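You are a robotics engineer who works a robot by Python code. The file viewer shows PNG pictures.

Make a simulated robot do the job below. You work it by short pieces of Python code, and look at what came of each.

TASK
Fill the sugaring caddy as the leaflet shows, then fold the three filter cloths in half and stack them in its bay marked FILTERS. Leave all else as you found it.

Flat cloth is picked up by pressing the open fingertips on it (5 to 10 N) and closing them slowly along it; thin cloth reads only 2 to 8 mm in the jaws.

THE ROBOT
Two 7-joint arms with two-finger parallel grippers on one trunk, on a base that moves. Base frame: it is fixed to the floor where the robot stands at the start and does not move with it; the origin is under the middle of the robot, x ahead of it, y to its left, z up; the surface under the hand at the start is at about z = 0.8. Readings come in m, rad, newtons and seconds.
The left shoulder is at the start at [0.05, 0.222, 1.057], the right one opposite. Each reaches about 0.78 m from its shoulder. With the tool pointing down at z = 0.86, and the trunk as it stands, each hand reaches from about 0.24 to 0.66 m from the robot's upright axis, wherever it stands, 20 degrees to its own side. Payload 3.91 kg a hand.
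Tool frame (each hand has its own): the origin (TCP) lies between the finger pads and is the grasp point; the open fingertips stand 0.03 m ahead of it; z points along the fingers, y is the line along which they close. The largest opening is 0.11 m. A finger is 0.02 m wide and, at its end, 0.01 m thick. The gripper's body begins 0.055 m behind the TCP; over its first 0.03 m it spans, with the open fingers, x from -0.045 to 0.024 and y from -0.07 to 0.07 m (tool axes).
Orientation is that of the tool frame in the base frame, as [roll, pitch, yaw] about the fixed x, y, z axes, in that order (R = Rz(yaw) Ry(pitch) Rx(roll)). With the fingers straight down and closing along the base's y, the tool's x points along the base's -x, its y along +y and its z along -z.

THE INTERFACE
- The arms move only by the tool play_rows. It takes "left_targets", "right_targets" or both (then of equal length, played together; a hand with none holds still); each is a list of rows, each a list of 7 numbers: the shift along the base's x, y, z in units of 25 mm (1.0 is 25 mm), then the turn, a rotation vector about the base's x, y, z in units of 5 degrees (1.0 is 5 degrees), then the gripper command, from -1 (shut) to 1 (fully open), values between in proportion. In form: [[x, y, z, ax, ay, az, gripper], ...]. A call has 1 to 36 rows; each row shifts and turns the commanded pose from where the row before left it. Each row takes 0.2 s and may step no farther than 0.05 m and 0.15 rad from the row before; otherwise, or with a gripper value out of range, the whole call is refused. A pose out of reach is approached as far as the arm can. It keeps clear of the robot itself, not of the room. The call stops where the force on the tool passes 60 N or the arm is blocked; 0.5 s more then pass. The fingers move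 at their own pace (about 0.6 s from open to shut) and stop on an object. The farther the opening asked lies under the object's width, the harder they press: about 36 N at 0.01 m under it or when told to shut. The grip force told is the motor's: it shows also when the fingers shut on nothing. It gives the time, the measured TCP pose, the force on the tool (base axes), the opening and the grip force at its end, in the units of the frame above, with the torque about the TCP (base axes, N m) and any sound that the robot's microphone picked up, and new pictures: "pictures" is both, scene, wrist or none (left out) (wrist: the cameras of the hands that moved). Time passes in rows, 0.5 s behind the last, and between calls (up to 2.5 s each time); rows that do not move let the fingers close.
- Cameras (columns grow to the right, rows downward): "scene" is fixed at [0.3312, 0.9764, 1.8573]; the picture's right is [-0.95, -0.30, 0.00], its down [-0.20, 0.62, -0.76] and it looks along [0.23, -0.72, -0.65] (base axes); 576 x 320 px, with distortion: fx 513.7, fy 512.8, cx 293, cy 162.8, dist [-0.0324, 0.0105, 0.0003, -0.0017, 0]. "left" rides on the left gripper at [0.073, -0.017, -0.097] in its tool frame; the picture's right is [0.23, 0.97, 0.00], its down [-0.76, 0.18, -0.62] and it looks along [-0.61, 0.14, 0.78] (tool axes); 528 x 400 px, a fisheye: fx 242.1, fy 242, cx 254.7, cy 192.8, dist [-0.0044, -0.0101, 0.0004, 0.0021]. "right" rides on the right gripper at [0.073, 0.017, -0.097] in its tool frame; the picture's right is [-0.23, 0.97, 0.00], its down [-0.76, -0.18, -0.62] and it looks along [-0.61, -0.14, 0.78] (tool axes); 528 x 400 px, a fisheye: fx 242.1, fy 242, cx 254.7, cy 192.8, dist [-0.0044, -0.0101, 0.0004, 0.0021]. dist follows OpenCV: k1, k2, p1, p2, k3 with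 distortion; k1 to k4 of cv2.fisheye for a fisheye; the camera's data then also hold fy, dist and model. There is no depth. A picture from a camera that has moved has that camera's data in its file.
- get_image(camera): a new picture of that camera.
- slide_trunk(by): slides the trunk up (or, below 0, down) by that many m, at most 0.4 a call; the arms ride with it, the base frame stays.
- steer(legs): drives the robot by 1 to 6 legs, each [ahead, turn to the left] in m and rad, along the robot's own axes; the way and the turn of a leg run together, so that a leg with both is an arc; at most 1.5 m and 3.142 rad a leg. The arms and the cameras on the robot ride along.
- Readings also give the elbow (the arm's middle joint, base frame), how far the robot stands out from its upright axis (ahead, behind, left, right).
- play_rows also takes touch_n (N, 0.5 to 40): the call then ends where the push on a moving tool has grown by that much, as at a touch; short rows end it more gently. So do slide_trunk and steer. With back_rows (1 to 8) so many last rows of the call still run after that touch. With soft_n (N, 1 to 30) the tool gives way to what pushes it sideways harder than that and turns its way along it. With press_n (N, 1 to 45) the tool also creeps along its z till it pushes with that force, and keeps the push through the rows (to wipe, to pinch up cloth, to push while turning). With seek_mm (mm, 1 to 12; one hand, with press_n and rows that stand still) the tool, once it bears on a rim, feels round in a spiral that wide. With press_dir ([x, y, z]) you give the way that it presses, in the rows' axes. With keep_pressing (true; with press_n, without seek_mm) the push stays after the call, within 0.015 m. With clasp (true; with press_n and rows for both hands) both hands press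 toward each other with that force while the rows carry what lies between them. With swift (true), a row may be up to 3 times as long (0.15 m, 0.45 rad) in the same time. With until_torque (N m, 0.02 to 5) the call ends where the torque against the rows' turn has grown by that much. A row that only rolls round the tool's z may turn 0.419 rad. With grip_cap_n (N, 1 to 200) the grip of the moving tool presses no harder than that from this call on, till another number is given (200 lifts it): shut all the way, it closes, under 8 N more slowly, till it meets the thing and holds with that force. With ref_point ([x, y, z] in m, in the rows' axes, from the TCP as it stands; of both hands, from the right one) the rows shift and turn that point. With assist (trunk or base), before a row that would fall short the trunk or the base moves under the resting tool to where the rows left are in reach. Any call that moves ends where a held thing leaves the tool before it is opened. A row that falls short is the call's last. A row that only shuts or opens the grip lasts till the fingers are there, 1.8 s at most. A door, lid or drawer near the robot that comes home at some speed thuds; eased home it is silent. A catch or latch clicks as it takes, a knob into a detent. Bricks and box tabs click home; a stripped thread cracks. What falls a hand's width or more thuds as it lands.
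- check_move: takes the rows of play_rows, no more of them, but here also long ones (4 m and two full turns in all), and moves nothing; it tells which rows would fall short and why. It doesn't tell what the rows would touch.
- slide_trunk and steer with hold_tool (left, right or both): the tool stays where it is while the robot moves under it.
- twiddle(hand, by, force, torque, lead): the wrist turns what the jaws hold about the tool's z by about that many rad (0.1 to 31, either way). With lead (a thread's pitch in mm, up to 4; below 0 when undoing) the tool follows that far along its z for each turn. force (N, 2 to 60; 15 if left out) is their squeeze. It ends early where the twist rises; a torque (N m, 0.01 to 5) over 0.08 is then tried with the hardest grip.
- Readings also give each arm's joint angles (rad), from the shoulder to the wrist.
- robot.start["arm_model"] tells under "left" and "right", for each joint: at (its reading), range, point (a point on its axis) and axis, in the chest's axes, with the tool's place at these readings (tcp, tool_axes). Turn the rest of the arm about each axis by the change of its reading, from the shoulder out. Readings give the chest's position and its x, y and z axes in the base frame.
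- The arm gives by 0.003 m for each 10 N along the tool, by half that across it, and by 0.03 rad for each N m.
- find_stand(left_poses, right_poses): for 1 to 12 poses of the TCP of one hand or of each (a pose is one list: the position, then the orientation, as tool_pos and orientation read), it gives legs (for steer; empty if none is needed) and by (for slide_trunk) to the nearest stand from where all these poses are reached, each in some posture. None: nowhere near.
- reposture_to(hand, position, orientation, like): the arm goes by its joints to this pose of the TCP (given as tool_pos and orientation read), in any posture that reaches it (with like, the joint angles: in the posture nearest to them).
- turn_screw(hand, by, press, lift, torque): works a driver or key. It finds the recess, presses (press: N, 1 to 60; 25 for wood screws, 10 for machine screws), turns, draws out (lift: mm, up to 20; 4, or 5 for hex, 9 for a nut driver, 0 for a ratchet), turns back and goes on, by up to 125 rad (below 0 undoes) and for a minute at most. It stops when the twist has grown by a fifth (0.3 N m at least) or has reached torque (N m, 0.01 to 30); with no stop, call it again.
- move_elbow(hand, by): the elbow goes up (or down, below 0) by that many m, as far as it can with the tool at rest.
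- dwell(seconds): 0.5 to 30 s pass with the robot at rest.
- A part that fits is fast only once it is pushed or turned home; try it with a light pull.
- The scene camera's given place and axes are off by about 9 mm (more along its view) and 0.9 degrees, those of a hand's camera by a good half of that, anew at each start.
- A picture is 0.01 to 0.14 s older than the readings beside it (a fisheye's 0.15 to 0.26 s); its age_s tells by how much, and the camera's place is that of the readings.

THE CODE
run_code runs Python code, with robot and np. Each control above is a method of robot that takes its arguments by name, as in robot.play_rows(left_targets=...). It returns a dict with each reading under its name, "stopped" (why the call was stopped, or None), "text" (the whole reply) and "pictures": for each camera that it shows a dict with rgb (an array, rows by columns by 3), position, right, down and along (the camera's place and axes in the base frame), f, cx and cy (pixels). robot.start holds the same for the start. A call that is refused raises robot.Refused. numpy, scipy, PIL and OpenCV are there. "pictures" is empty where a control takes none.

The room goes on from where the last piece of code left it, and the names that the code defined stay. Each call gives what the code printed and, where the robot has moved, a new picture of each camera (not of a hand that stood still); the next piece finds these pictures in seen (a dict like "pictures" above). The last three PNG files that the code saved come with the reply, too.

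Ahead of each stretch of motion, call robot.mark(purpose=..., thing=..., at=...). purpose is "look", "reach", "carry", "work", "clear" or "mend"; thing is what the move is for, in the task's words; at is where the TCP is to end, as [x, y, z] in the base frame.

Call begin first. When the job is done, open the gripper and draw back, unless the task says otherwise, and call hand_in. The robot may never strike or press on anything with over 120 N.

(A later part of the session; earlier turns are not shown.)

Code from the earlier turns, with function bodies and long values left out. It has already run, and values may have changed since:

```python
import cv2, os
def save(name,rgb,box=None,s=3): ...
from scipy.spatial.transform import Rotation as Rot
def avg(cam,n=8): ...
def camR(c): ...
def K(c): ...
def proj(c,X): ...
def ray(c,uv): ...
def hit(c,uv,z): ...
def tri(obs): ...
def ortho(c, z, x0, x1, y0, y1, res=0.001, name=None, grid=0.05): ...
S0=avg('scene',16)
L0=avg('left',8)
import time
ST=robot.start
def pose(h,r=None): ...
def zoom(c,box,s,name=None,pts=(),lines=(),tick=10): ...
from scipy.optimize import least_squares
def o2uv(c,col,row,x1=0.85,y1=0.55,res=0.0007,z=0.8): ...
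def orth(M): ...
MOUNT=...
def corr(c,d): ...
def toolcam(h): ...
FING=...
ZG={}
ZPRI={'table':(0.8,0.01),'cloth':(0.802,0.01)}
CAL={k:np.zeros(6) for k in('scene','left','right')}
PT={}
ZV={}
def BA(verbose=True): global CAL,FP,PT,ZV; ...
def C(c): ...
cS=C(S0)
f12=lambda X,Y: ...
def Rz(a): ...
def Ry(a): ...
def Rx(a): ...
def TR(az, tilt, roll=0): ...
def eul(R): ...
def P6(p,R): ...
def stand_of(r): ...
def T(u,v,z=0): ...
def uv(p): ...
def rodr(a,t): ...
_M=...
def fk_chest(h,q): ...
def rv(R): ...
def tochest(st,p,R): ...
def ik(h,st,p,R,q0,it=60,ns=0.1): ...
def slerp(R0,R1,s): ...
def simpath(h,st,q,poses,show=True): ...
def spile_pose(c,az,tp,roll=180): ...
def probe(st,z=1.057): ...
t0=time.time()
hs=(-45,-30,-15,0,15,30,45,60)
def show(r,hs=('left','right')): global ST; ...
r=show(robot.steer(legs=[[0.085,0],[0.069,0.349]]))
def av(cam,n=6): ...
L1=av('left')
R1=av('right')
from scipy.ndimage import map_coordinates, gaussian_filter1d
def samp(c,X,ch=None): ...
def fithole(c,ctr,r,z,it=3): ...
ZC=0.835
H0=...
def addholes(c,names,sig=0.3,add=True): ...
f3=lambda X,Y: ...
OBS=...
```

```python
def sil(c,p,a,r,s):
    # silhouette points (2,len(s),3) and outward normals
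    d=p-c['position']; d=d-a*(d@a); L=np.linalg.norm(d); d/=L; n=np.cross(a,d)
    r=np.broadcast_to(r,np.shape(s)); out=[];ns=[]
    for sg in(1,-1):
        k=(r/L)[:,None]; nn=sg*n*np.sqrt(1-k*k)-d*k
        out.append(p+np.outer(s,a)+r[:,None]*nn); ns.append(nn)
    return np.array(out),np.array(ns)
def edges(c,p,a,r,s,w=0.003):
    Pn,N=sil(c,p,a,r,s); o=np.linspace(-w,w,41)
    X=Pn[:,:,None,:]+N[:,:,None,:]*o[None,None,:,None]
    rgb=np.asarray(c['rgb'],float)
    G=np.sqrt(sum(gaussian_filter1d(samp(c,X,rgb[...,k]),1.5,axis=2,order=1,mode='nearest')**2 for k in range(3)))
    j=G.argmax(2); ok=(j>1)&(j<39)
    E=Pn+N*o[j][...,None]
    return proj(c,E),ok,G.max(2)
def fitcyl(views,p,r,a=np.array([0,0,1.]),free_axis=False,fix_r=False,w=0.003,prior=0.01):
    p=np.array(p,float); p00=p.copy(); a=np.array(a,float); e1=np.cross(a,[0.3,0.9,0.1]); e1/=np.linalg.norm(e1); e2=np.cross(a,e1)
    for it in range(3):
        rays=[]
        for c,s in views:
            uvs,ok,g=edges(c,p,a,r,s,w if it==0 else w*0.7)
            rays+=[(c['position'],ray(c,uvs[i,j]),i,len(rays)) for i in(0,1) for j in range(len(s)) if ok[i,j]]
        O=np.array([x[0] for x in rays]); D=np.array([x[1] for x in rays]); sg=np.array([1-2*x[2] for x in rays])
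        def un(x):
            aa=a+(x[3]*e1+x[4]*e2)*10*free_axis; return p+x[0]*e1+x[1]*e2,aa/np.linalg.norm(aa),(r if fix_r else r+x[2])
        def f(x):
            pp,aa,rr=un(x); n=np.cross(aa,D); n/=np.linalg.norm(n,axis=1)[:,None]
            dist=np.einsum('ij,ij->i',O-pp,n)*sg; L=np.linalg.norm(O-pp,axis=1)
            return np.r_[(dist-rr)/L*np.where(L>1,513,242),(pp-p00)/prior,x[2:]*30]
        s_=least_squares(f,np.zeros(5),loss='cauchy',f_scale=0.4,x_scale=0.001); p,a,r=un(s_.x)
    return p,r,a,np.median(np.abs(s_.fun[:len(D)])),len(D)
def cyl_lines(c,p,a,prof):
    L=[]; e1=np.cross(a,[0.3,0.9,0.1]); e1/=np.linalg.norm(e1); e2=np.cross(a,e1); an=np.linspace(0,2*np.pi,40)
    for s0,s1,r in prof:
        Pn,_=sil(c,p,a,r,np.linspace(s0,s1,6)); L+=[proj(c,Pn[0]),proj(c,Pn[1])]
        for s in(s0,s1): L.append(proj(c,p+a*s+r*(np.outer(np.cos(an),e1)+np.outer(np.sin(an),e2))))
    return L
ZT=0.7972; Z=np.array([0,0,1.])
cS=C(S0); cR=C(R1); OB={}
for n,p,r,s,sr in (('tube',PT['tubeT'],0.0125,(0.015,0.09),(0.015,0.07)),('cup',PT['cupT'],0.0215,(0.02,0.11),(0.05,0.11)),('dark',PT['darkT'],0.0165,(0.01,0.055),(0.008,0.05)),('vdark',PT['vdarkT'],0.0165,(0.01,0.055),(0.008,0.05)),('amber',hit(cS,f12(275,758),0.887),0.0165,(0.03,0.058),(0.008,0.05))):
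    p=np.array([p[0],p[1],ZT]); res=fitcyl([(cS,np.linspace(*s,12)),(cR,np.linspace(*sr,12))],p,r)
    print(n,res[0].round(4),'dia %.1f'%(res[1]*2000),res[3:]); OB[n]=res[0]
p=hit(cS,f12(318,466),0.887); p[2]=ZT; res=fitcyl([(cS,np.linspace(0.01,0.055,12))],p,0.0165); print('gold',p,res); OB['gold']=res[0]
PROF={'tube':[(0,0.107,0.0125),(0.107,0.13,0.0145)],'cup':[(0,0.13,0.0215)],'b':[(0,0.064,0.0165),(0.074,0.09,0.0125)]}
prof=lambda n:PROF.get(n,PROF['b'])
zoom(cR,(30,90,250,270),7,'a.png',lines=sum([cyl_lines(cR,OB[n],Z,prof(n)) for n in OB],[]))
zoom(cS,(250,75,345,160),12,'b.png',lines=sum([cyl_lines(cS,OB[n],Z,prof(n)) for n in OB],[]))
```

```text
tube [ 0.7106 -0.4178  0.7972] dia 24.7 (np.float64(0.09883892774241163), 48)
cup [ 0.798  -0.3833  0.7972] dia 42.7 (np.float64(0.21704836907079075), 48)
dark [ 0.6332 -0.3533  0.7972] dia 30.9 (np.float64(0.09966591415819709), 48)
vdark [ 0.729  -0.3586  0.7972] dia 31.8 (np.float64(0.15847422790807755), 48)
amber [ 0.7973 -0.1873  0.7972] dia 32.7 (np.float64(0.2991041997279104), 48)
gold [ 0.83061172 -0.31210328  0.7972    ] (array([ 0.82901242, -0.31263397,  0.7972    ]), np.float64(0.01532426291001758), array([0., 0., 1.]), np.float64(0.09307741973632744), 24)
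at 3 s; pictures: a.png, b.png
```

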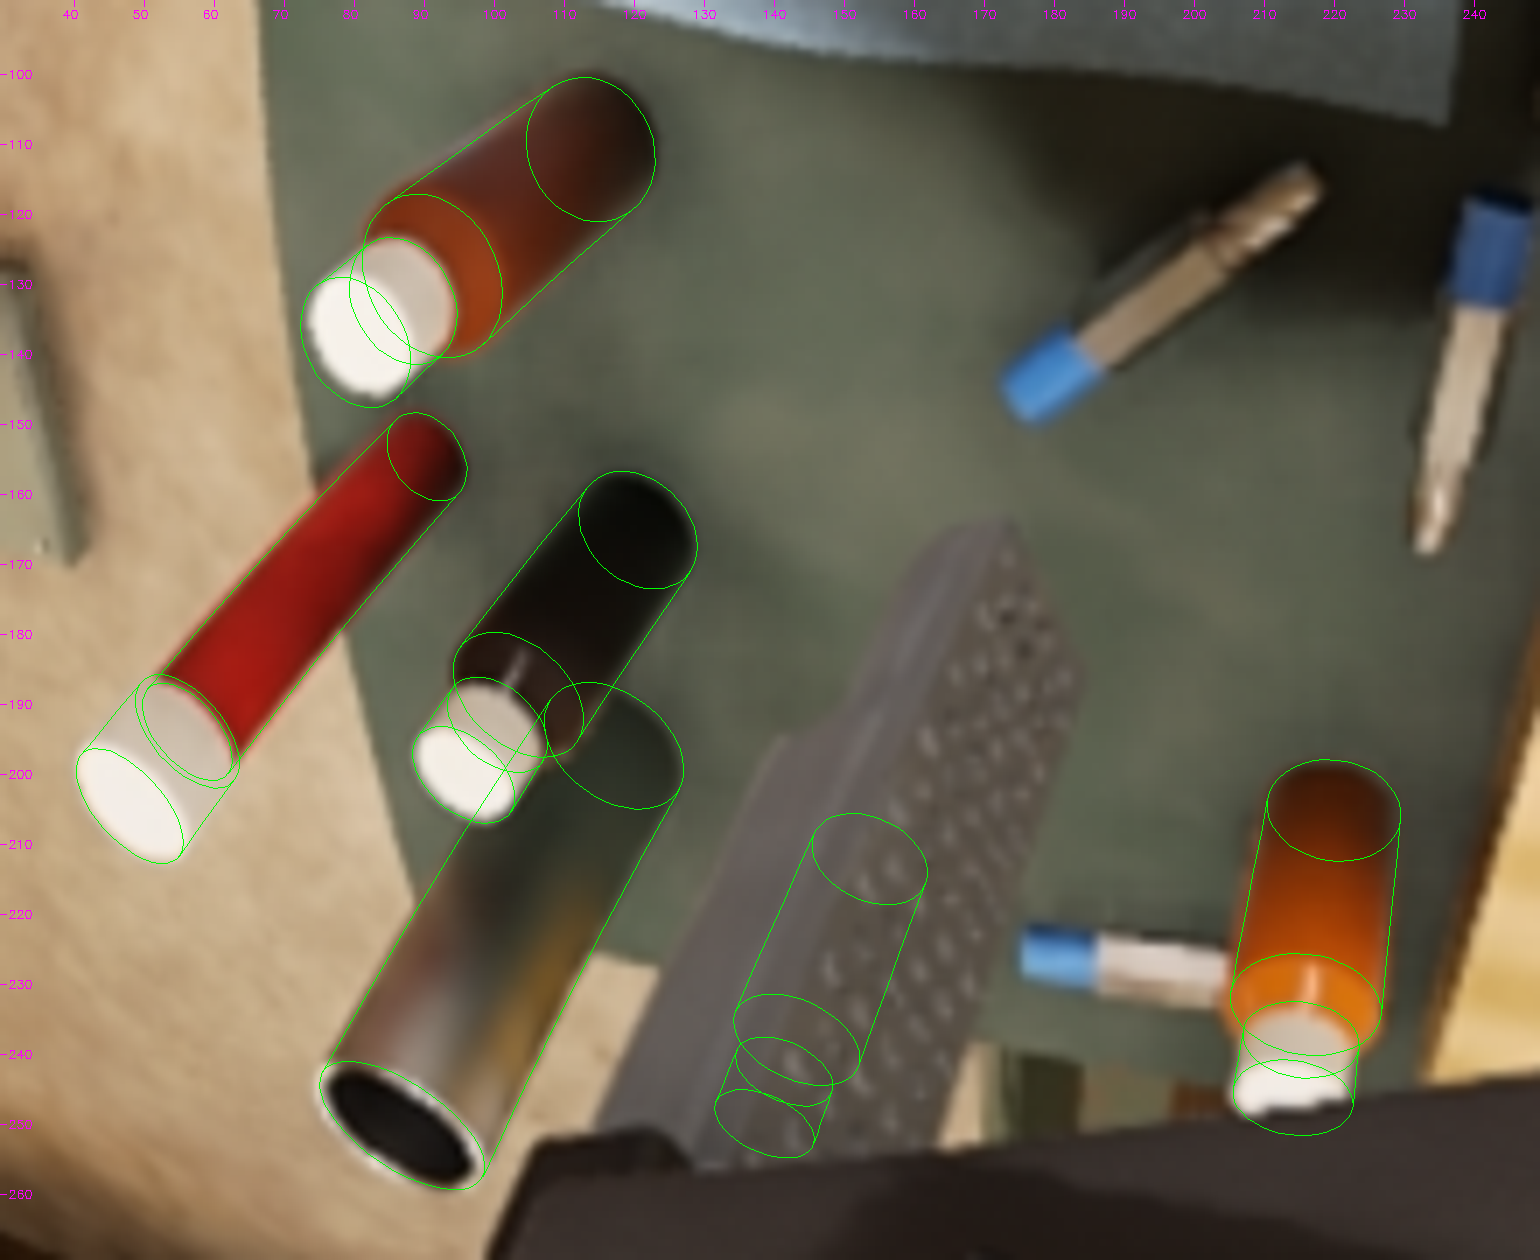

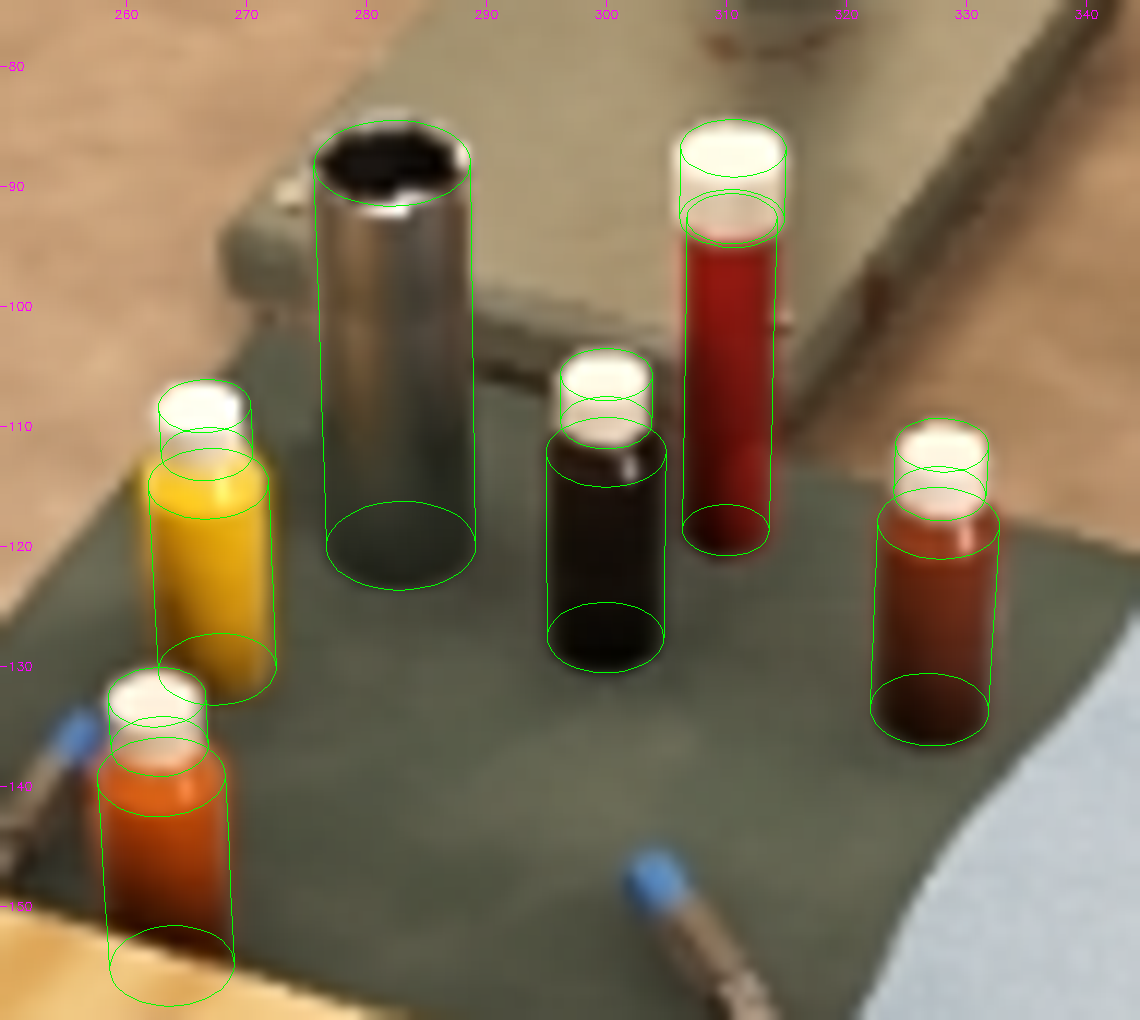

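```python
GW={'left':0.11,'right':0.11}
g_of=lambda w:float(np.clip(w/0.055-1,-1,1))
def traj(h,wps,win=3,start=None):
    # wps: (p,R,w[,v]); returns per-row poses
    p0,R0=start or pose(h); w0=GW[h]; N=20; Ps=[];Qs=[];Ws=[]
    for wp in wps:
        p,R,w=wp[:3]; v=wp[3] if len(wp)>3 else 0.04
        p=p0 if p is None else np.array(p,float); R=R0 if R is None else R; w=w0 if w is None else w
        d=rv(R@R0.T); T_=max(np.linalg.norm(p-p0)/v,np.linalg.norm(d)/0.13,0.3); n=int(np.ceil(T_*N)); s=np.arange(1,n+1)/n
        if not Ps: Ps.append(p0[None]);Qs.append(Rot.from_matrix(R0).as_quat()[None]);Ws.append([w0])
        Ps.append(p0+np.outer(s,p-p0)); Qs.append((Rot.from_rotvec(np.outer(s,d))*Rot.from_matrix(R0)).as_quat()); Ws.append(w0+s*(w-w0)); p0,R0,w0=p,R,w
    Pn=np.vstack(Ps);Q=np.vstack(Qs);W=np.concatenate(Ws)
    for i in range(1,len(Q)):
        if Q[i]@Q[i-1]<0: Q[i]*=-1
    X=np.c_[Pn,Q,W]; k=max(int(win*N),1); X=np.vstack([np.repeat(X[:1],k-1,0),X,np.repeat(X[-1:],k-1,0)])
    cs=np.cumsum(np.vstack([np.zeros((1,8)),X]),0); return (cs[k:]-cs[:-k])/k
def torows(X,n=None):
    n=n or int(np.ceil((len(X)-1)/20)); idx=np.linspace(0,len(X)-1,n+1)
    Y=np.stack([np.interp(idx,np.arange(len(X)),X[:,j]) for j in range(8)],1); Rr=Rot.from_quat(Y[:,3:7])
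    return [list(map(float,np.r_[(Y[i+1,:3]-Y[i,:3])/0.025,(Rr[i+1]*Rr[i].inv()).as_rotvec()/np.radians(5),g_of(Y[i+1,7])])) for i in range(n)]
def go(left=None,right=None,win=3,check=True,hold=0,**kw):
    Xs={h:traj(h,w,win) for h,w in(('left',left),('right',right)) if w}
    n=max(int(np.ceil((len(X)-1)/20)) for X in Xs.values())
    rows={h+'_targets':torows(X,n)+[[0.]*6+[g_of(X[-1,7])]]*hold for h,X in Xs.items()}
    assert n+hold<=36,n
    if check:
        c=robot.check_move(**rows)
        if not okcheck(c): print(c['text']); raise RuntimeError('check')
    r=robot.play_rows(**rows,**kw)
    for h,X in Xs.items(): GW[h]=float(X[-1,7])
    show(r,list(Xs))
    for h,X in Xs.items():
        p,R=pose(h); print('  n',n,h,'err mm',((p-X[-1,:3])*1000).round(1),'deg',np.degrees(rv(R@Rot.from_quat(X[-1,3:7]).as_matrix().T)).round(2))
    return r
def grip(ws,n=1,**kw):
    r=robot.play_rows(**{h+'_targets':[[0.]*6+[g_of(w)]]*n for h,w in ws.items()},**kw); GW.update(ws); return show(r,list(ws))
def longrows(h,poses,w=0.05):
    p0,R0=pose(h); rows=[]
    for p,R in poses:
        p=np.array(p,float); rows.append(list(map(float,np.r_[(p-p0)/0.025,rv(R@R0.T)/np.radians(5),g_of(w)]))); p0,R0=p,R
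    return rows
def chk(**kw):
    c=robot.check_move(**{h+'_targets':longrows(h,p) for h,p in kw.items()}); print(c['text']); return c
xy=lambda p,z:np.array([p[0],p[1],z])
AZP=dict(tube=-30,cup=-22,dark=-25,vdark=-22,gold=-14,amber=-5); AZH=dict(tube=0,cup=10,dark=-5,vdark=-7,gold=5,amber=0)
seq=[]
for n,zg in(('tube',0.915),('cup',0.912)):
    Rp=TR(AZP[n],30);Rh=TR(AZH[n],30)
    seq+=[(xy(OB[n],zg)-0.07*Rp[:,2],Rp),(xy(OB[n],zg),Rp),(xy(OB[n],zg+0.11),Rp),(xy(PT['h'+n],zg+0.11),Rh),(xy(PT['h'+n],zg+0.006),Rh),(xy(PT['h'+n],zg+0.08),Rh)]
c=chk(right=seq); print({k:v for k,v in c.items() if k!='pictures'})
seq=[]
for n in('dark','vdark','gold','amber'):
    Rp=TR(AZP[n],30);Rh=TR(AZH[n],30); zg=0.874
    seq+=[(xy(OB[n],zg),Rp),(xy(OB[n],zg+0.11),Rp),(xy(PT['h'+n],zg+0.11),Rh),(xy(PT['h'+n],zg+0.006),Rh)]
c=chk(right=seq)
```

```text
right hand would fall short: row 10, 11, 12 (row 10: joint 1, 2 at its end (1 is at the shoulder); short by 0.06 m and 0.087 rad; another posture of the arm reaches the last pose; with assist the robot looks for a place from which the rows are in reach)
{'stopped': None, 'text': 'right hand would fall short: row 10, 11, 12 (row 10: joint 1, 2 at its end (1 is at the shoulder); short by 0.06 m and 0.087 rad; another posture of the arm reaches the last pose; with assist the robot looks for a place from which the rows are in reach)', 'right hand would fall short': 'row 10, 11, 12 (row 10: joint 1, 2 at its end (1 is at the shoulder); short by 0.06 m and 0.087 rad; another posture of the arm reaches the last pose; with assist the robot looks for a place from which the rows are in reach)'}
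right hand would fall short: row 11, 12, 13, 16 (row 11: joint 1, 2 at its end (1 is at the shoulder); short by 0.062 m and 0.052 rad; another posture of the arm reaches the last pose; with assist the robot looks for a place from which the rows are in reach)
at 3 s; pictures: scene
```

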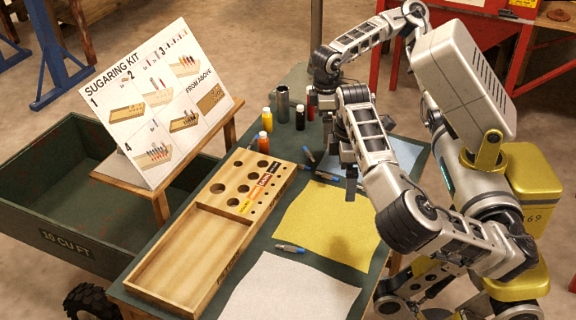

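```python
def okcheck(c): return 'fall short' not in c['text']
def stand():
    p=ST['chest position']; a=np.array(ST['chest axes']); return (p[0],p[1],np.degrees(np.arctan2(a[0][1],a[0][0])),p[2])
print(stand(),ST['chest axes'])
def ik2(h,st,p,R,q0,wq=0.02,marg=0.0):
    pc,Rc=tochest(st,p,R); rg=_M[h]['rg']; q0=np.clip(np.array(q0,float),rg[:,0]+marg+1e-4,rg[:,1]-marg-1e-4)
    def f(q,w):
        t,Rt,_,_=fk_chest(h,q); return np.r_[t-pc,0.3*rv(Rt@Rc.T),w*(q-q0)]
    s=least_squares(f,q0,bounds=(rg[:,0]+marg,rg[:,1]-marg),args=(wq,)); s=least_squares(f,s.x,bounds=(rg[:,0]+marg,rg[:,1]-marg),args=(1e-3,))
    return s.x,np.linalg.norm(s.fun[:6])
def world(st,p): return Rz(st[2])@p+np.array([st[0],st[1],st[3]])
st=stand(); qR=np.array(ST['right_joint angles'])
Rp=TR(-30,30); pre=xy(OB['tube'],0.915)-0.10*Rp[:,2]; print(pre)
rng=np.random.default_rng(0); sols=[]
for i in range(60):
    rg=_M['right']['rg']; q,e=ik2('right',st,pre,Rp,rng.uniform(rg[:,0],rg[:,1]))
    if e<1e-3 and q[1]<1.57: sols.append(q)
sols.sort(key=lambda q:np.abs(q-qR).sum())
for q in sols[:25]:
    path=np.array([world(st,fk_chest('right',qR+(q-qR)*s)[0]) for s in np.linspace(0,1,21)])
    print(q.round(2),'elb',world(st,fk_chest('right',q)[2][3]).round(2),'zmin %.3f'%path[:,2].min(),'mid',path[10].round(2))
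```

```text
(0.1517, 0.0123, np.float64(19.591001031408684), 1.0565) [[0.9421, 0.3353, 0.0001], [-0.3353, 0.9421, 0.0001], [-0.0001, -0.0001, 1.0]]
[ 0.66729142 -0.39279473  1.00160254]
[-0.87  1.42  1.33  1.92 -1.97  1.75 -2.21] elb [ 0.36 -0.47  1.04] zmin 1.002 mid [ 0.66 -0.21  1.01]
[ 2.97  0.3   2.38  1.92 -0.3   0.38 -2.86] elb [ 0.37 -0.25  1.33] zmin 0.829 mid [ 0.07 -0.42  1.26]
[-0.04  1.3   0.67  1.92  1.   -1.94  0.83] elb [ 0.38 -0.45  0.99] zmin 1.002 mid [ 0.74 -0.15  1.28]
[ 0.12  1.23  0.57  1.92  0.92 -2.01  0.78] elb [ 0.39 -0.44  0.97] zmin 1.002 mid [ 0.74 -0.18  1.29]
[ 0.12  1.23  0.57  1.92  0.92 -2.01  0.78] elb [ 0.39 -0.44  0.97] zmin 1.002 mid [ 0.74 -0.18  1.29]
[ 0.13  1.23  0.57  1.92  0.92 -2.01  0.78] elb [ 0.39 -0.44  0.97] zmin 1.002 mid [ 0.74 -0.18  1.29]
[-0.41  1.38  0.94  1.92  1.1  -1.83  0.9 ] elb [ 0.37 -0.46  1.02] zmin 1.002 mid [ 0.74 -0.12  1.25]
[ 2.15 -0.15  1.7   1.92 -1.67 -1.02 -0.97] elb [ 0.5  -0.07  1.22] zmin 0.969 mid [ 0.31 -0.5   1.42]
[-0.86  1.42  1.33  1.92  1.17 -1.75  0.93] elb [ 0.36 -0.47  1.04] zmin 1.002 mid [ 0.74 -0.09  1.23]
[-1.15  1.42  1.58  1.92  1.2  -1.71  0.95] elb [ 0.35 -0.47  1.05] zmin 1.002 mid [ 0.74 -0.07  1.22]
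[ 2.55 -0.02  2.05  1.92 -2.09 -0.61 -0.8 ] elb [ 0.44 -0.13  1.3 ] zmin 0.914 mid [ 0.2  -0.54  1.37]
[ 2.63  0.03  2.12  1.92 -2.24 -0.53 -0.69] elb [ 0.43 -0.15  1.31] zmin 0.898 mid [ 0.18 -0.54  1.36]
[ 1.51 -0.05  1.14  1.92  1.92  1.68  2.25] elb [ 0.56 -0.08  1.05] zmin 0.986 mid [ 0.3  -0.33  1.26]
[ 1.61 -0.09  1.23  1.92  1.84  1.57  2.22] elb [ 0.55 -0.07  1.08] zmin 0.980 mid [ 0.29 -0.34  1.26]
[ 1.65 -0.1   1.26  1.92  1.82  1.54  2.21] elb [ 0.55 -0.07  1.08] zmin 0.977 mid [ 0.29 -0.34  1.26]
[ 1.87 -0.15  1.45  1.92  1.67  1.31  2.17] elb [ 0.53 -0.06  1.15] zmin 0.961 mid [ 0.26 -0.35  1.27]
[ 2.84  0.17  2.28  1.92 -2.86 -0.38 -0.2 ] elb [ 0.39 -0.21  1.33] zmin 0.850 mid [ 0.12 -0.58  1.32]
[ 2.84  0.17  2.28  1.92 -2.86 -0.38 -0.2 ] elb [ 0.39 -0.21  1.33] zmin 0.850 mid [ 0.12 -0.58  1.32]
[ 1.92 -0.15  1.5   1.92  1.63  1.26  2.16] elb [ 0.53 -0.06  1.16] zmin 0.957 mid [ 0.25 -0.36  1.27]
[2.73 0.09 2.2  1.92 0.65 0.44 2.64] elb [ 0.41 -0.18  1.32] zmin 0.859 mid [ 0.1  -0.41  1.25]
[2.85 0.19 2.3  1.92 0.21 0.38 3.  ] elb [ 0.39 -0.22  1.33] zmin 0.844 mid [ 0.08 -0.41  1.25]
[2.85 0.19 2.3  1.92 0.21 0.38 3.  ] elb [ 0.39 -0.22  1.33] zmin 0.844 mid [ 0.08 -0.41  1.25]
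[ 2.96  0.29  2.38  1.92  2.86 -0.38  0.27] elb [ 0.37 -0.25  1.33] zmin 0.805 mid [-0.   -0.52  1.13]
[ 2.96  0.29  2.38  1.92  2.86 -0.38  0.27] elb [ 0.37 -0.25  1.33] zmin 0.805 mid [-0.   -0.52  1.13]
[ 2.97  0.3   2.38  1.92  2.85 -0.38  0.29] elb [ 0.37 -0.25  1.33] zmin 0.804 mid [-0.01 -0.52  1.13]
at 3 s; pictures: none, as the robot has not moved
```

```python
Rp=TR(-30,30); G=xy(OB['tube'],0.915)
robot.mark(purpose='reach',thing='red tube',at=G.tolist())
go(right=[(G-0.075*Rp[:,2],Rp,0.047)])
R2=av('right'); cR=C(R2)
res=fitcyl([(cR,np.linspace(0.03,0.1,12)),(C(S0),np.linspace(0.015,0.09,12))],OB['tube'],0.0124); print(res)
zoom(cR,(130,0,400,270),5,'a.png',lines=sum([cyl_lines(cR,OB[n],Z,prof(n)) for n in OB],[]))
```

```text
t 5.1 stopped: None | base [0.1554, 0.0095, 0.344] chest [0.1521, 0.0124, 1.0563]
right [0.6789, -0.3992, 0.9801] [-180.    29.9  150. ] F [-1.2, -0.2, -1.2] M [-0.1, 0.16, 0.11] w 0.048 gf 0.1 q [0.571, 1.962, -0.552, 1.885, -1.691, 1.236, -2.093] elb [0.328, -0.457, 1.153]
>> ["right joints allow a turn about the tool's z of: [5.061, -0.873]"]
  n 11 right err mm [ 0.8 -0.2  0.1] deg [0.06 0.07 0.01]
(array([ 0.71120757, -0.42062042,  0.7972    ]), np.float64(0.012802926737999838), array([0., 0., 1.]), np.float64(0.17818256113638833), 48)
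at 5 s; pictures: scene, right, a.png
```

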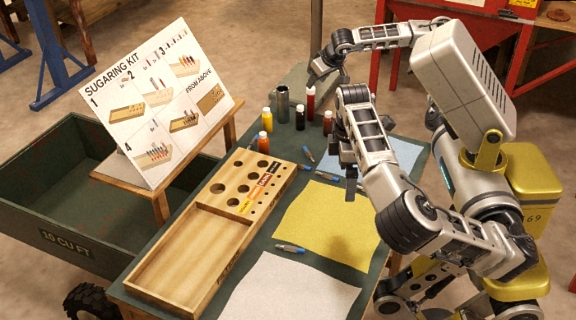

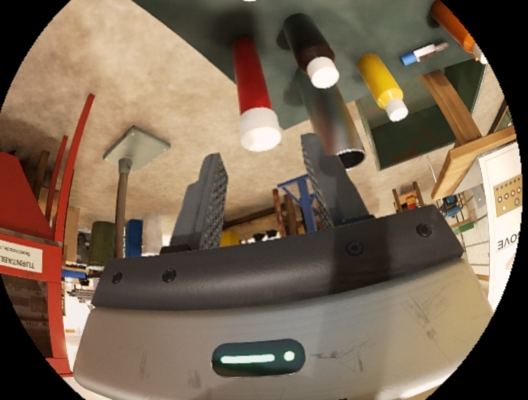

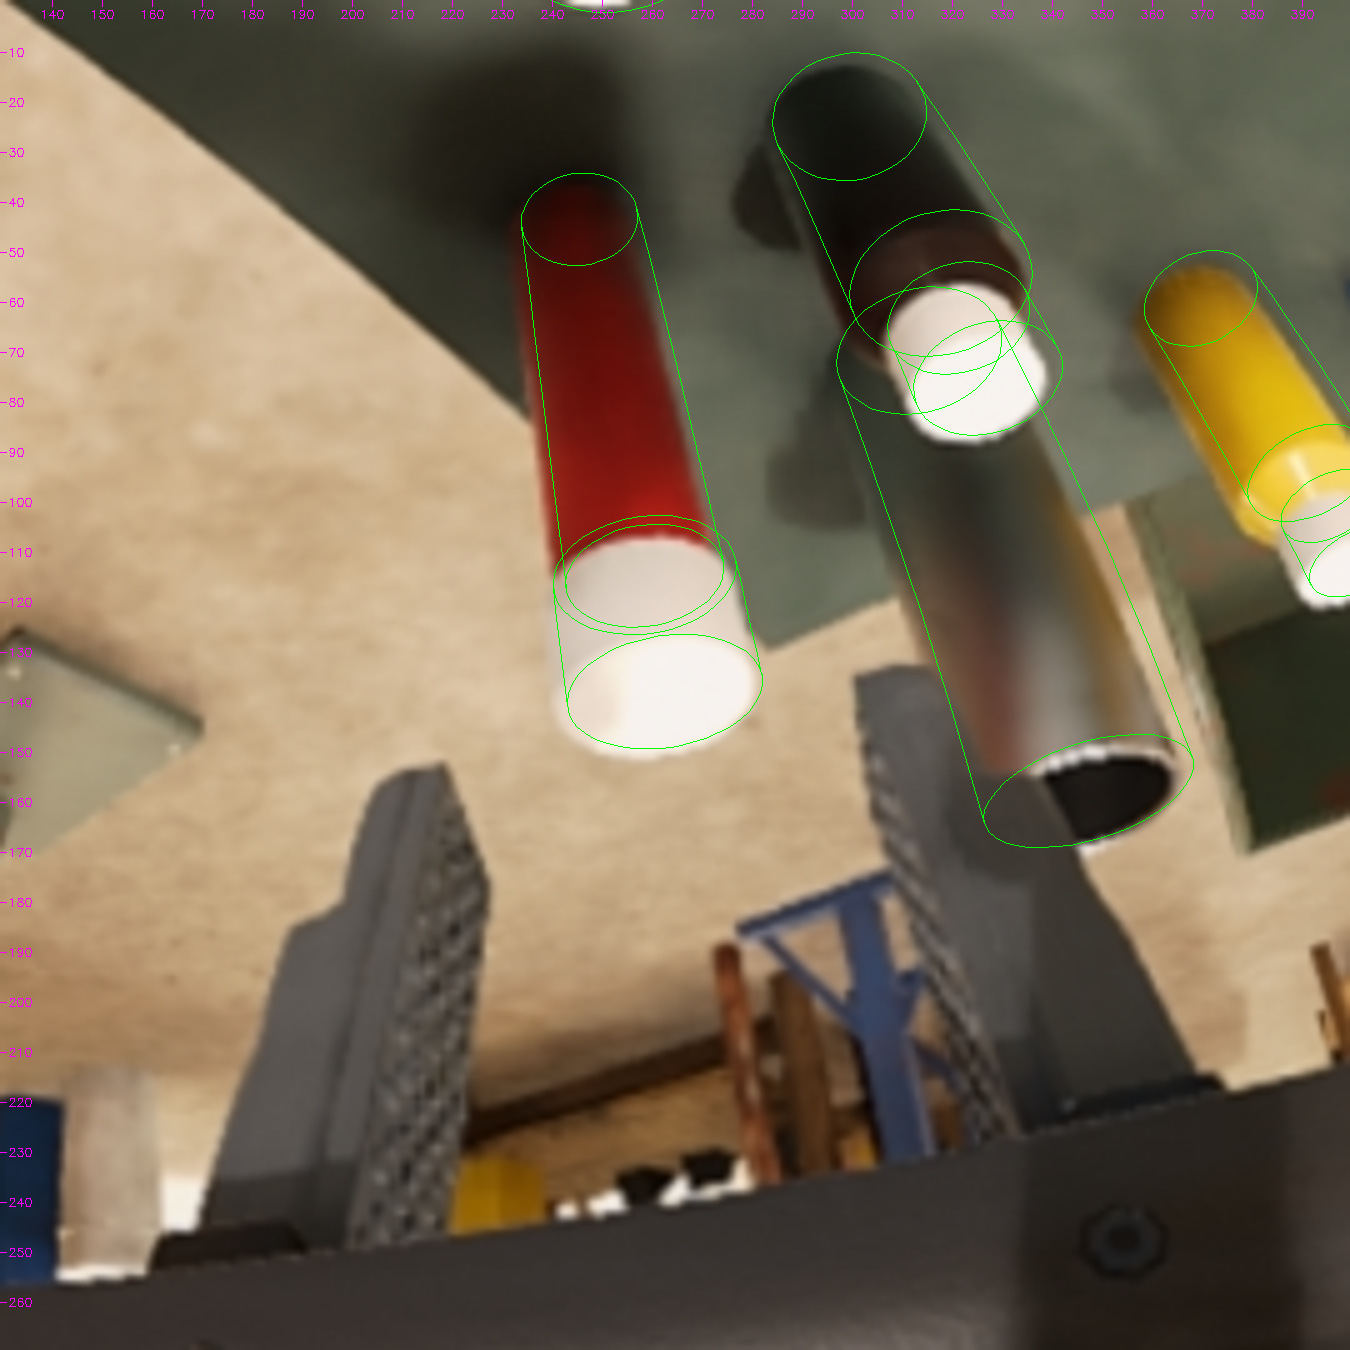

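```python
SIL=[] # (cam, pointname, radius group, rays in cam frame, sides)
ZPRI.update(r_tube=(0.0123,0.001),r_cup=(0.0213,0.001),r_b=(0.016,0.001),h_b=(0.886,0.005))
RG=dict(tube='r_tube',cup='r_cup'); rg_=lambda n:RG.get(n,'r_b')
for n in('dark','vdark','gold','amber'): ZG[n+'T']='h_b'
def camrays(c,uvs): R=camR(c); return np.array([R@ray(c,u) for u in uvs])
def addsil(c,n,s,sides=(0,1),w=0.004):
    cc=C(c); p=xy(PT[n+'T'],ZT); uvs,ok,g=edges(cc,p,Z,ZV.get(rg_(n),ZPRI[rg_(n)][0]),np.linspace(*s,8),w)
    sel=[(i,j) for i in sides for j in range(8) if ok[i,j]]
    SIL.append((c,n+'T',rg_(n),camrays(cc,[uvs[i,j] for i,j in sel]),np.array([1-2*i for i,j in sel])))
VD={}
def C(c):
    q=corr(c,CAL[c['cam']]); 
    return corr(q,VD[id(c)]) if id(c) in VD else q
def BA(verbose=True):
    global CAL,PT,ZV,FP
    names=sorted({o[1] for o in OBS}); groups=sorted(ZPRI); ix={n:i for i,n in enumerate(names)}
    views={id(o[0]):o[0] for o in OBS+SIL}; hv=[k for k,c in views.items() if c['cam']!='scene']
    for n in names:
        if n not in PT:
            os_=[o for o in OBS if o[1]==n]
            PT[n]=hit(C(os_[0][0]),os_[0][2],ZPRI[ZG[n]][0]) if n in ZG else tri([(C(o[0]),o[2]) for o in os_])[0]
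    ng=len(groups); nv=len(hv)
    x0=np.r_[CAL['scene'],CAL['left'],CAL['right'],FP,[ZV.get(g,ZPRI[g][0]) for g in groups],np.ravel([VD.get(k,np.zeros(6)) for k in hv]),np.ravel([PT[n] for n in names])]
    byv={k:[o for o in OBS if id(o[0])==k] for k in views}
    pk={k:(np.array([ix[o[1]] for o in v],int),np.array([o[2] for o in v]).reshape(-1,2),np.array([o[3] for o in v])[:,None]) for k,v in byv.items()}
    base={k:(np.array(c['position']),orth(camR(c))) for k,c in views.items()}
    zi=[ix[n] for n in names if n in ZG]; zg=[groups.index(ZG[n]) for n in names if n in ZG]; zp=np.array([ZPRI[g] for g in groups])
    def cr(p,R,d):
        return p+R.T@d[:3],cv2.Rodrigues(np.array(d[3:6]))[0]@R
    def mk(c,p,R): return dict(position=p,right=R[0],down=R[1],along=R[2],f=c['f'],fy=c['fy'],cx=c['cx'],cy=c['cy'],dist=c['dist'],model=c['model'])
    fg={h:[x for x in FING if x[0]==h] for h in('left','right')}
    def f(x,parts=None):
        cal=dict(scene=x[:6],left=x[6:12],right=x[12:18]); fp=x[18:21]; zv=x[21:21+ng]; vd=x[21+ng:21+ng+6*nv].reshape(-1,6); pt=x[21+ng+6*nv:].reshape(-1,3); r=[]; cs={}
        for k,c in views.items():
            p,R=cr(*base[k],cal[c['cam']])
            if k in hv: p,R=cr(p,R,vd[hv.index(k)])
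            cs[k]=(p,R); i,u,s=pk[k]
            if len(i):
                e=proj(mk(c,p,R),pt[i])-u; r.append((e/s).ravel())
                if parts is not None: parts+=[(c['cam'],names[a],b.round(1)) for a,b in zip(i,e) if np.abs(b).max()>1]
        for c,n,g,D,sg in SIL:
            p,R=cs[id(c)]; D=D@R; nn=np.stack([-D[:,1],D[:,0]],1); nn/=np.linalg.norm(nn,axis=1)[:,None]; o=p-pt[ix[n]]
            e=(nn@o[:2]*sg-zv[groups.index(g)])/np.linalg.norm(o)*c['f']; r.append(e/0.9)
            if parts is not None and len(e) and np.median(np.abs(e))>0.6: parts.append((c['cam'],'sil',n,e.round(1)))
        for h in fg:
            p,R=cr(*MOUNT[h],cal[h]); X=np.array([[sx*fp[0],sy*(w+fp[2]),fp[1]] for _,(sx,sy),w,_u in fg[h]])
            e=proj(mk(L0,p,R),X)-np.array([a[3] for a in fg[h]]); r.append(e.ravel()/0.6)
            if parts is not None: parts.append((h,'fing',e.round(1).tolist()))
        r+=[[(fp[0]-0.01)/0.001,(fp[1]-0.03)/0.0007,fp[2]/0.0005],cal['scene']/np.array([.005,.005,.009,.01,.01,.01])]
        r+=[cal[h]/np.array([.004,.004,.005,.006,.006,.006]) for h in fg]
        r+=[(vd/np.array([.0006]*3+[.002]*3)).ravel(),(pt[zi,2]-zv[zg])/0.0004,(zv-zp[:,0])/zp[:,1],[(zv[groups.index('cloth')]-zv[groups.index('table')]-0.0015)/0.001]]
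        return np.concatenate(r)
    s=least_squares(f,x0,x_scale=0.002,loss='soft_l1',f_scale=2,max_nfev=25); x=s.x
    CAL=dict(scene=x[:6],left=x[6:12],right=x[12:18]); FP=x[18:21]; ZV.update(zip(groups,x[21:21+ng])); VD.update(zip(hv,x[21+ng:21+ng+6*nv].reshape(-1,6))); PT.update(zip(names,x[21+ng+6*nv:].reshape(-1,3)))
    if verbose:
        print('cost %.1f'%s.cost,'n',len(s.fun)); parts=[]; f(x,parts)
        for k in CAL: print(k,(CAL[k][:3]*1000).round(1),np.degrees(CAL[k][3:]).round(2))
        print(FP.round(4),{k:round(float(v),4) for k,v in ZV.items()})
        for k in hv[-3:]: print(' view',views[k]['cam'],(VD[k][:3]*1000).round(1),np.degrees(VD[k][3:]).round(2))
        for p_ in parts: print('  ',p_)
f5=lambda X,Y:np.array([130+X/5-0.5,Y/5-0.5])
PT['goldT']=xy(OB['gold'],0.886); PT['amberT']=xy(OB['amber'],0.886)
for n in('tube','cup','dark','vdark'): PT[n+'T']=xy(OB[n],PT[n+'T'][2])
OBS+=[(S0,'goldT',np.array(f12(318,466)),0.6),(S0,'amberT',np.array(f12(275,758)),0.6),(R2,'tubeT',f5(654,700),0.7),(R2,'vdarkT',f5(973,391),0.7),(R2,'cupT',f5(1078,797),1.0),(R2,'goldT',np.array([398,114.]),1.0),(R2,'tFR',f5(768,651),0.6),(S0,'tFR',np.array(f12(385,378)),3)]
ZG['tFR']='table'
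FING+=[('right',(1,-1),0.024,(218.2,152.2)),('right',(-1,-1),0.024,(227.3,176.5)),('right',(1,1),0.024,(300.2,134.6))]
for n,s in dict(tube=(0.015,0.09),cup=(0.02,0.11),dark=(0.01,0.055),vdark=(0.01,0.055),amber=(0.03,0.058),gold=(0.01,0.055)).items(): addsil(S0,n,s)
for n,s in dict(tube=(0.015,0.07),cup=(0.05,0.11),dark=(0.008,0.05),vdark=(0.008,0.05),amber=(0.008,0.05)).items(): addsil(R1,n,s,w=0.003)
for n,s in dict(tube=(0.02,0.09),cup=(0.065,0.085),vdark=(0.015,0.05),gold=(0.008,0.05)).items(): addsil(R2,n,s,w=0.005)
t0=time.time();BA();print(time.time()-t0)
for n in OB: print(n,(PT[n+'T']-OB[n]).round(4)); OB[n]=xy(PT[n+'T'],ZV['table'])
for k in H0: print(k,PT[k].round(4))
cR=C(R2); zoom(cR,(180,0,480,200),5,'a.png',lines=sum([cyl_lines(cR,OB[n],Z,prof(n)) for n in OB],[]))
```

```text
cost 55.2 n 519
scene [2.  1.  6.2] [ 0.52  0.03 -0.6 ]
left [-4.4  0.5  1.1] [ 0.33 -0.11 -0.71]
right [-5.2  2.  -0.2] [-0.07 -0.23 -0.64]
[0.0094 0.03   0.001 ] {'caddy': 0.8384, 'cloth': 0.8005, 'table': 0.7989, 'h_b': 0.8887, 'r_b': 0.0162, 'r_cup': 0.0214, 'r_tube': 0.0126}
 view right [-0.3  0.2 -0.2] [0.02 0.05 0.03]
 view left [-0.2 -0.1  0.1] [0.   0.03 0.01]
 view right [ 0.3 -0.3  0.1] [-0.03 -0.07 -0.07]
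   ('right', 'sil', 'darkT', array([-0.7, -0.7, -0.6, -0.6, -0.4, -0.4, -0.5, -0.6, -0.9, -0.9, -0.8,
       -0.8, -0.6, -0.3, -0.1,  0.1]))
   ('right', 'sil', 'amberT', array([-1. , -1. , -0.8, -0.1,  0.4,  0.5,  0.7,  0.9, -0.2, -0.3, -0.9,
       -0.3, -0.5, -0. ,  1.2,  1.2]))
   ('left', 'fing', [[0.1, -0.1], [-0.3, -0.0], [0.1, 0.1], [-0.1, 0.0]])
   ('right', 'fing', [[0.1, 0.2], [-0.0, -0.4], [-0.1, 0.2], [-0.1, 0.3], [0.2, -0.2], [0.2, 0.3], [-0.2, -0.1]])
1.4230873584747314
tube [-0.0031  0.0007  0.1321]
cup [-0.002  -0.0017  0.1312]
dark [-0.0022  0.0001  0.0914]
vdark [-0.0016 -0.0012  0.0916]
amber [-0.0007 -0.002   0.0915]
gold [-0.0009 -0.0025  0.0915]
hcup [0.8572 0.0299 0.8384]
htube [ 0.8412 -0.0872  0.8384]
hgold [0.7937 0.0689 0.8384]
hamber [0.7857 0.0101 0.8384]
hdark [ 0.7777 -0.0488  0.8384]
hvdark [ 0.7698 -0.1076  0.8383]
s1 [0.7273 0.0878 0.8383]
s2 [0.7217 0.0488 0.8384]
s3 [0.7167 0.0094 0.8384]
s4 [ 0.7111 -0.03    0.8384]
s5 [ 0.7059 -0.0692  0.8384]
s6 [ 0.7004 -0.1085  0.8383]
at 5 s; pictures: a.png
```

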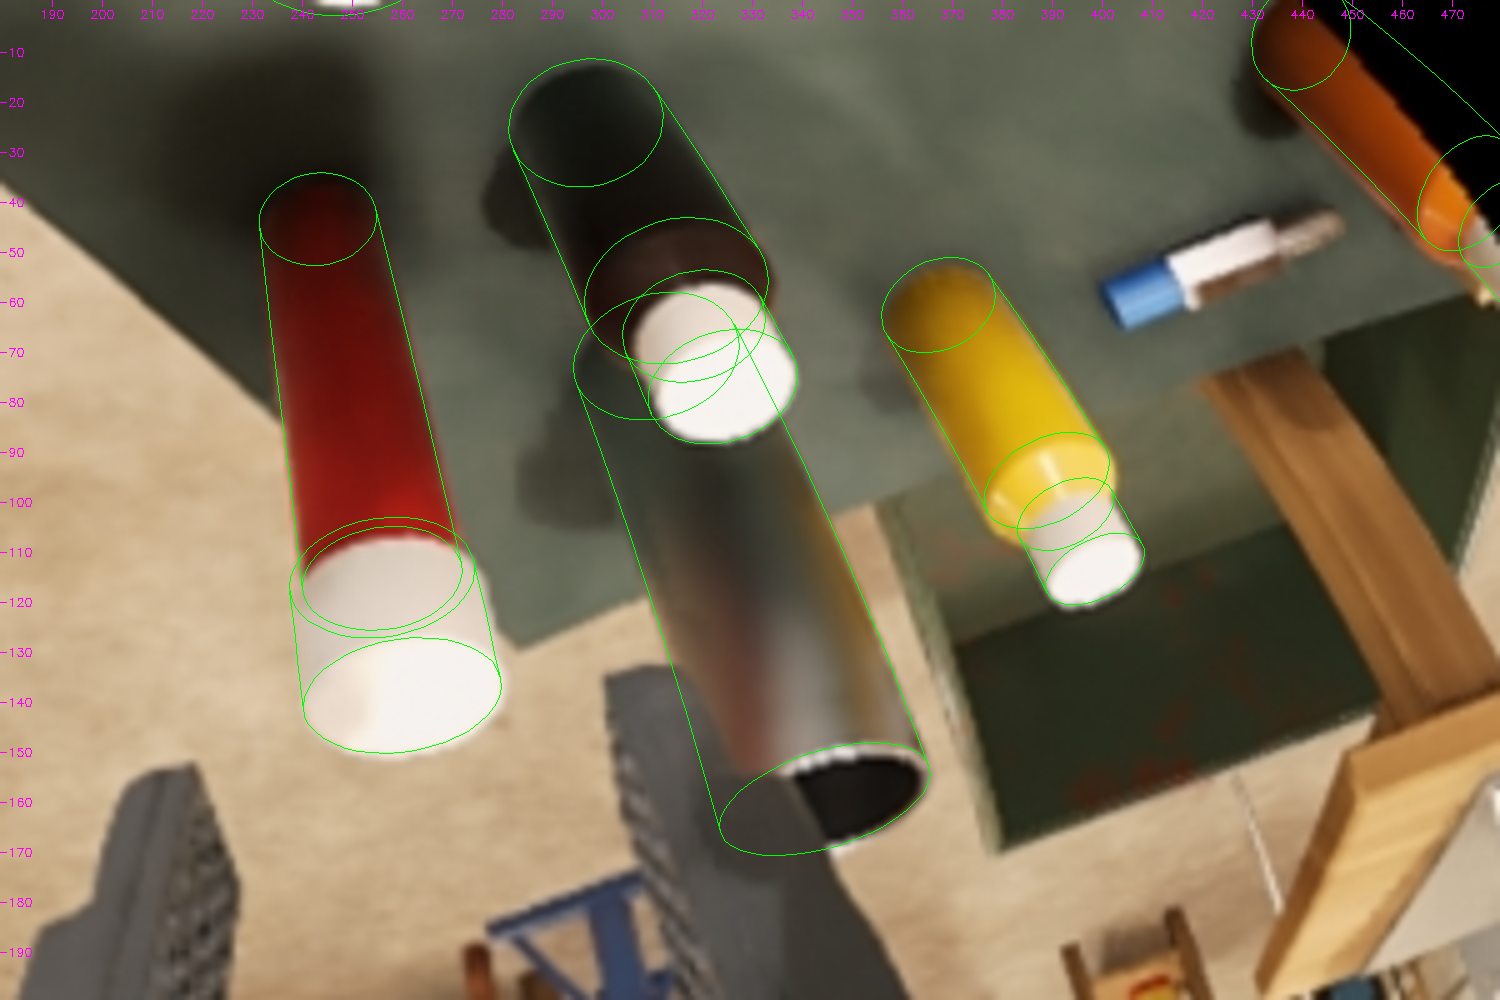

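```python
ZT=0.7995; ZC=0.839
G=xy(OB['tube'],0.919)
robot.mark(purpose='reach',thing='red tube',at=G.tolist())
go(right=[(G,Rp,0.047,0.025)],win=2)
grip({'right':0.0})
pg,Rg=pose('right'); held=Rg.T@(xy(OB['tube'],ZT)-pg); held[1]=0; ax=Rg.T@Z; print(held,ax)
Rh=TR(0,30); Hh=xy(PT['htube'],ZC+0.012)-Rh@held
robot.mark(purpose='carry',thing='red tube',at=(Hh-[0,0,0.044]).tolist())
go(right=[(xy(pg,1.035),Rp,0,0.03),(xy(Hh,1.035),Rh,0),(Hh,Rh,0,0.025)])
R3=av('right'); S3=av('scene'); L3=av('left')
def circ(c,p,r): an=np.linspace(0,2*np.pi,50); return proj(c,p+r*np.stack([np.cos(an),np.sin(an),0*an],1))
HR=dict(hcup=0.0225,htube=0.0134,hgold=0.0175,hamber=0.0175,hdark=0.0175,hvdark=0.0175,**{'s%d'%i:0.0053 for i in range(1,7)})
p,R=pose('right'); cR=C(R3)
zoom(cR,(170,0,420,250),5,'a.png',lines=cyl_lines(cR,p+R@held,R@ax,prof('tube'))+[circ(cR,PT[k],HR[k]) for k in HR])
```

```text
t 6.6 stopped: None | base [0.1554, 0.0095, 0.344] chest [0.152, 0.0124, 1.0563]
right [0.707, -0.4163, 0.9188] [180.   29.8 150.2] F [-1.2, -1.4, 1.7] M [0.11, 0.11, 0.34] w 0.048 gf 0.0 q [0.492, 1.841, -0.621, 1.778, -1.81, 1.119, -2.093] elb [0.354, -0.459, 1.124]
>> ["right joints allow a turn about the tool's z of: [5.061, -0.873]"]
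  n 5 right err mm [-0.5  0.8 -0.2] deg [0.09 0.19 0.22]
t 7.5 stopped: None | base [0.1554, 0.0095, 0.344] chest [0.152, 0.0124, 1.0563]
right [0.7071, -0.4168, 0.9191] [180.   29.8 150.1] F [-1.0, -1.0, 1.6] M [0.16, 0.18, 0.26] w 0.0286 gf 35.9 q [0.492, 1.843, -0.621, 1.777, -1.808, 1.119, -2.094] elb [0.354, -0.459, 1.124]
>> ["right joints allow a turn about the tool's z of: [5.061, -0.873]"]
[0.05898605 0.         0.10404359] [-4.96880138e-01 -3.53503018e-04 -8.67819108e-01]
t 11.8 stopped: None | base [0.1554, 0.0095, 0.344] chest [0.152, 0.0124, 1.0572]
right [0.8401, -0.087, 0.97] [-179.9   30.4  179.8] F [-1.6, -1.9, -0.1] M [0.11, 0.08, 0.28] w 0.0286 gf 36.0 q [-0.923, 2.52, 0.703, 1.328, -1.377, 0.953, -2.213] elb [0.524, -0.263, 1.195]
>> ["right joints allow a turn about the tool's z of: [5.236, -0.698]"]
  n 19 right err mm [-0.1  0.2 -0.6] deg [-0.08 -0.42 -0.25]
at 12 s; pictures: scene, right, a.png
```

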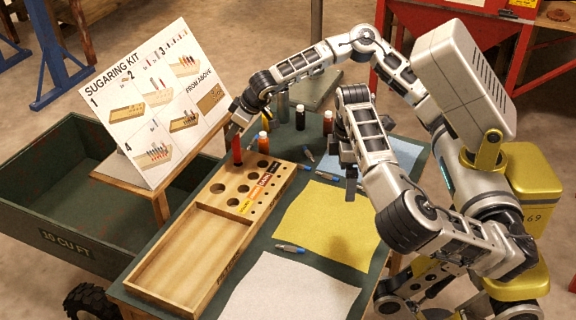

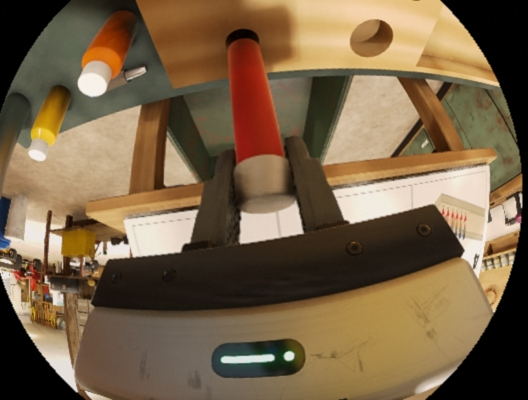

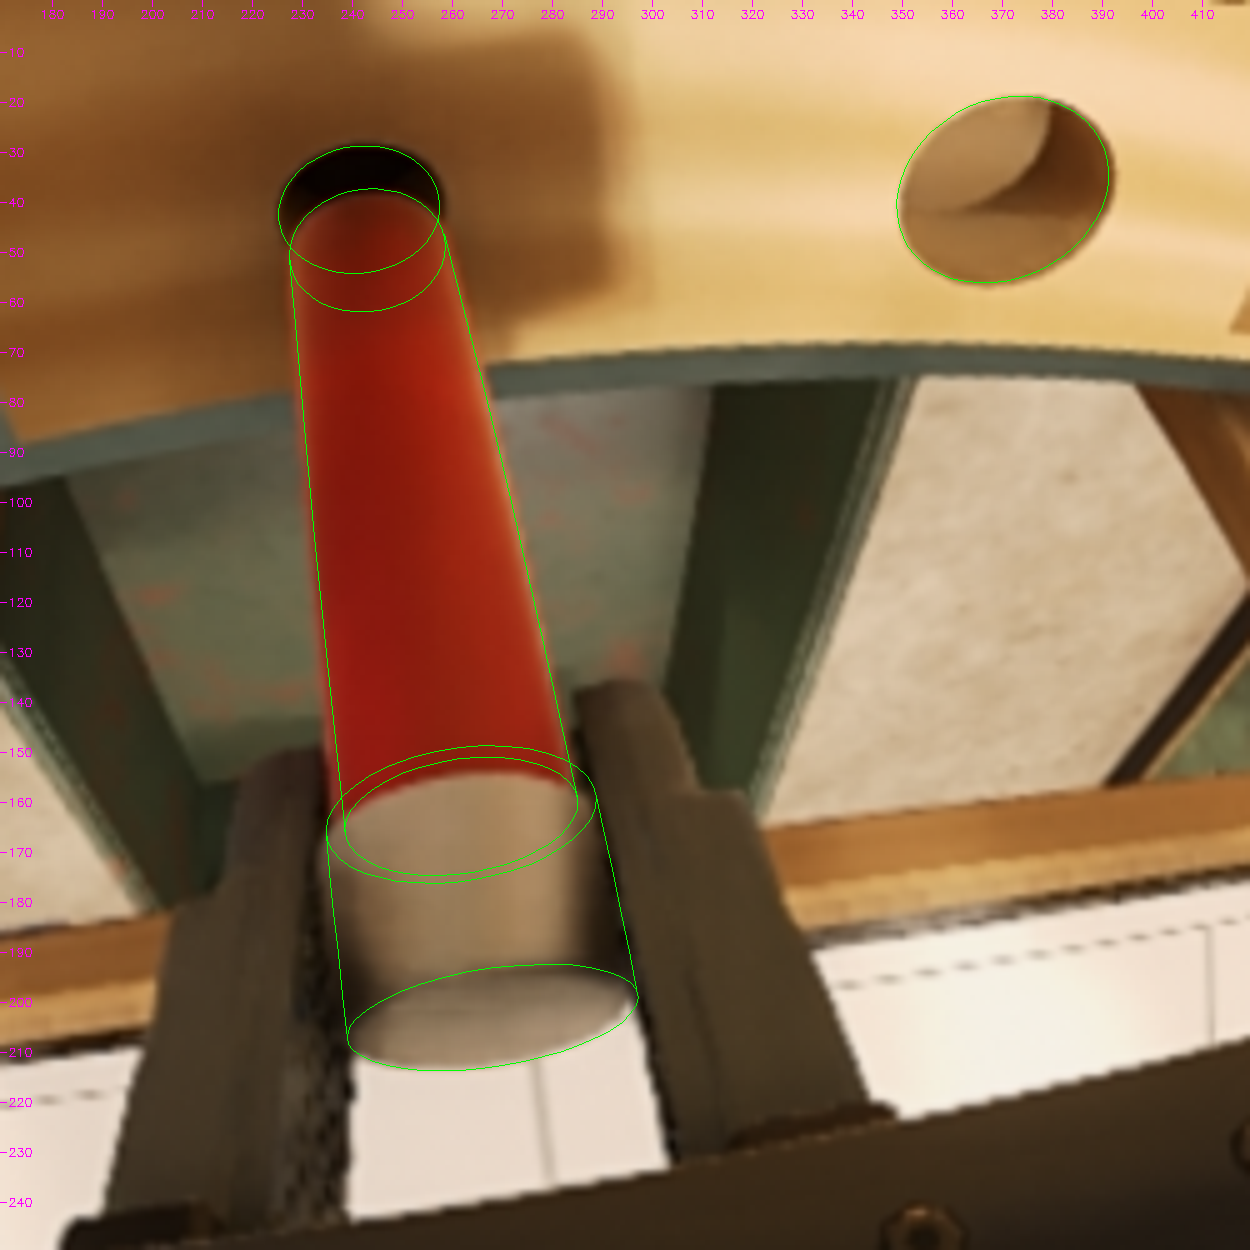

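```python
def heldfit(views,r,h='right'):
    p,R=pose(h); b=p+R@held; a=R@ax
    res=fitcyl(views,b,r,a,free_axis=True,w=0.003); pb,aa=res[0],res[2]
    print('pred bottom',b.round(4),'axis',a.round(4)); print('fit  bottom',pb.round(4),'axis',aa.round(4),'dia %.1f'%(res[1]*2000),res[3:]); return pb,aa
addholes(R3,['hcup'])
print(fithole(C(R3),PT['htube'],0.0134,ZV['caddy']),PT['htube'])
pb,aa=heldfit([(C(R3),np.linspace(0.012,0.09,14)),(C(S3),np.linspace(0.012,0.075,14))],0.0126)
cS3=C(S3); p,R=pose('right')
zoom(cS3,(215,110,285,190),12,'a.png',lines=cyl_lines(cS3,p+R@held,R@ax,prof('tube'))+[circ(cS3,PT[k],HR[k]) for k in HR])
```

```text
right hcup d [0.7 1.3] r 23.0 res 0.14 ok 1.00
(array([ 0.84185616, -0.08683439,  0.83837585]), np.float64(0.014145706028490291), np.float64(0.1409443358679997), np.float64(1.0)) [ 0.84118628 -0.08723205  0.83838812]
pred bottom [ 0.8419 -0.0872  0.8504] axis [-0.011   0.0011  0.9999]
fit  bottom [ 0.8429 -0.0872  0.8504] axis [ 0.0129 -0.0046  0.9999] dia 26.1 (np.float64(0.31505177419045344), 56)
at 12 s; pictures: a.png
```

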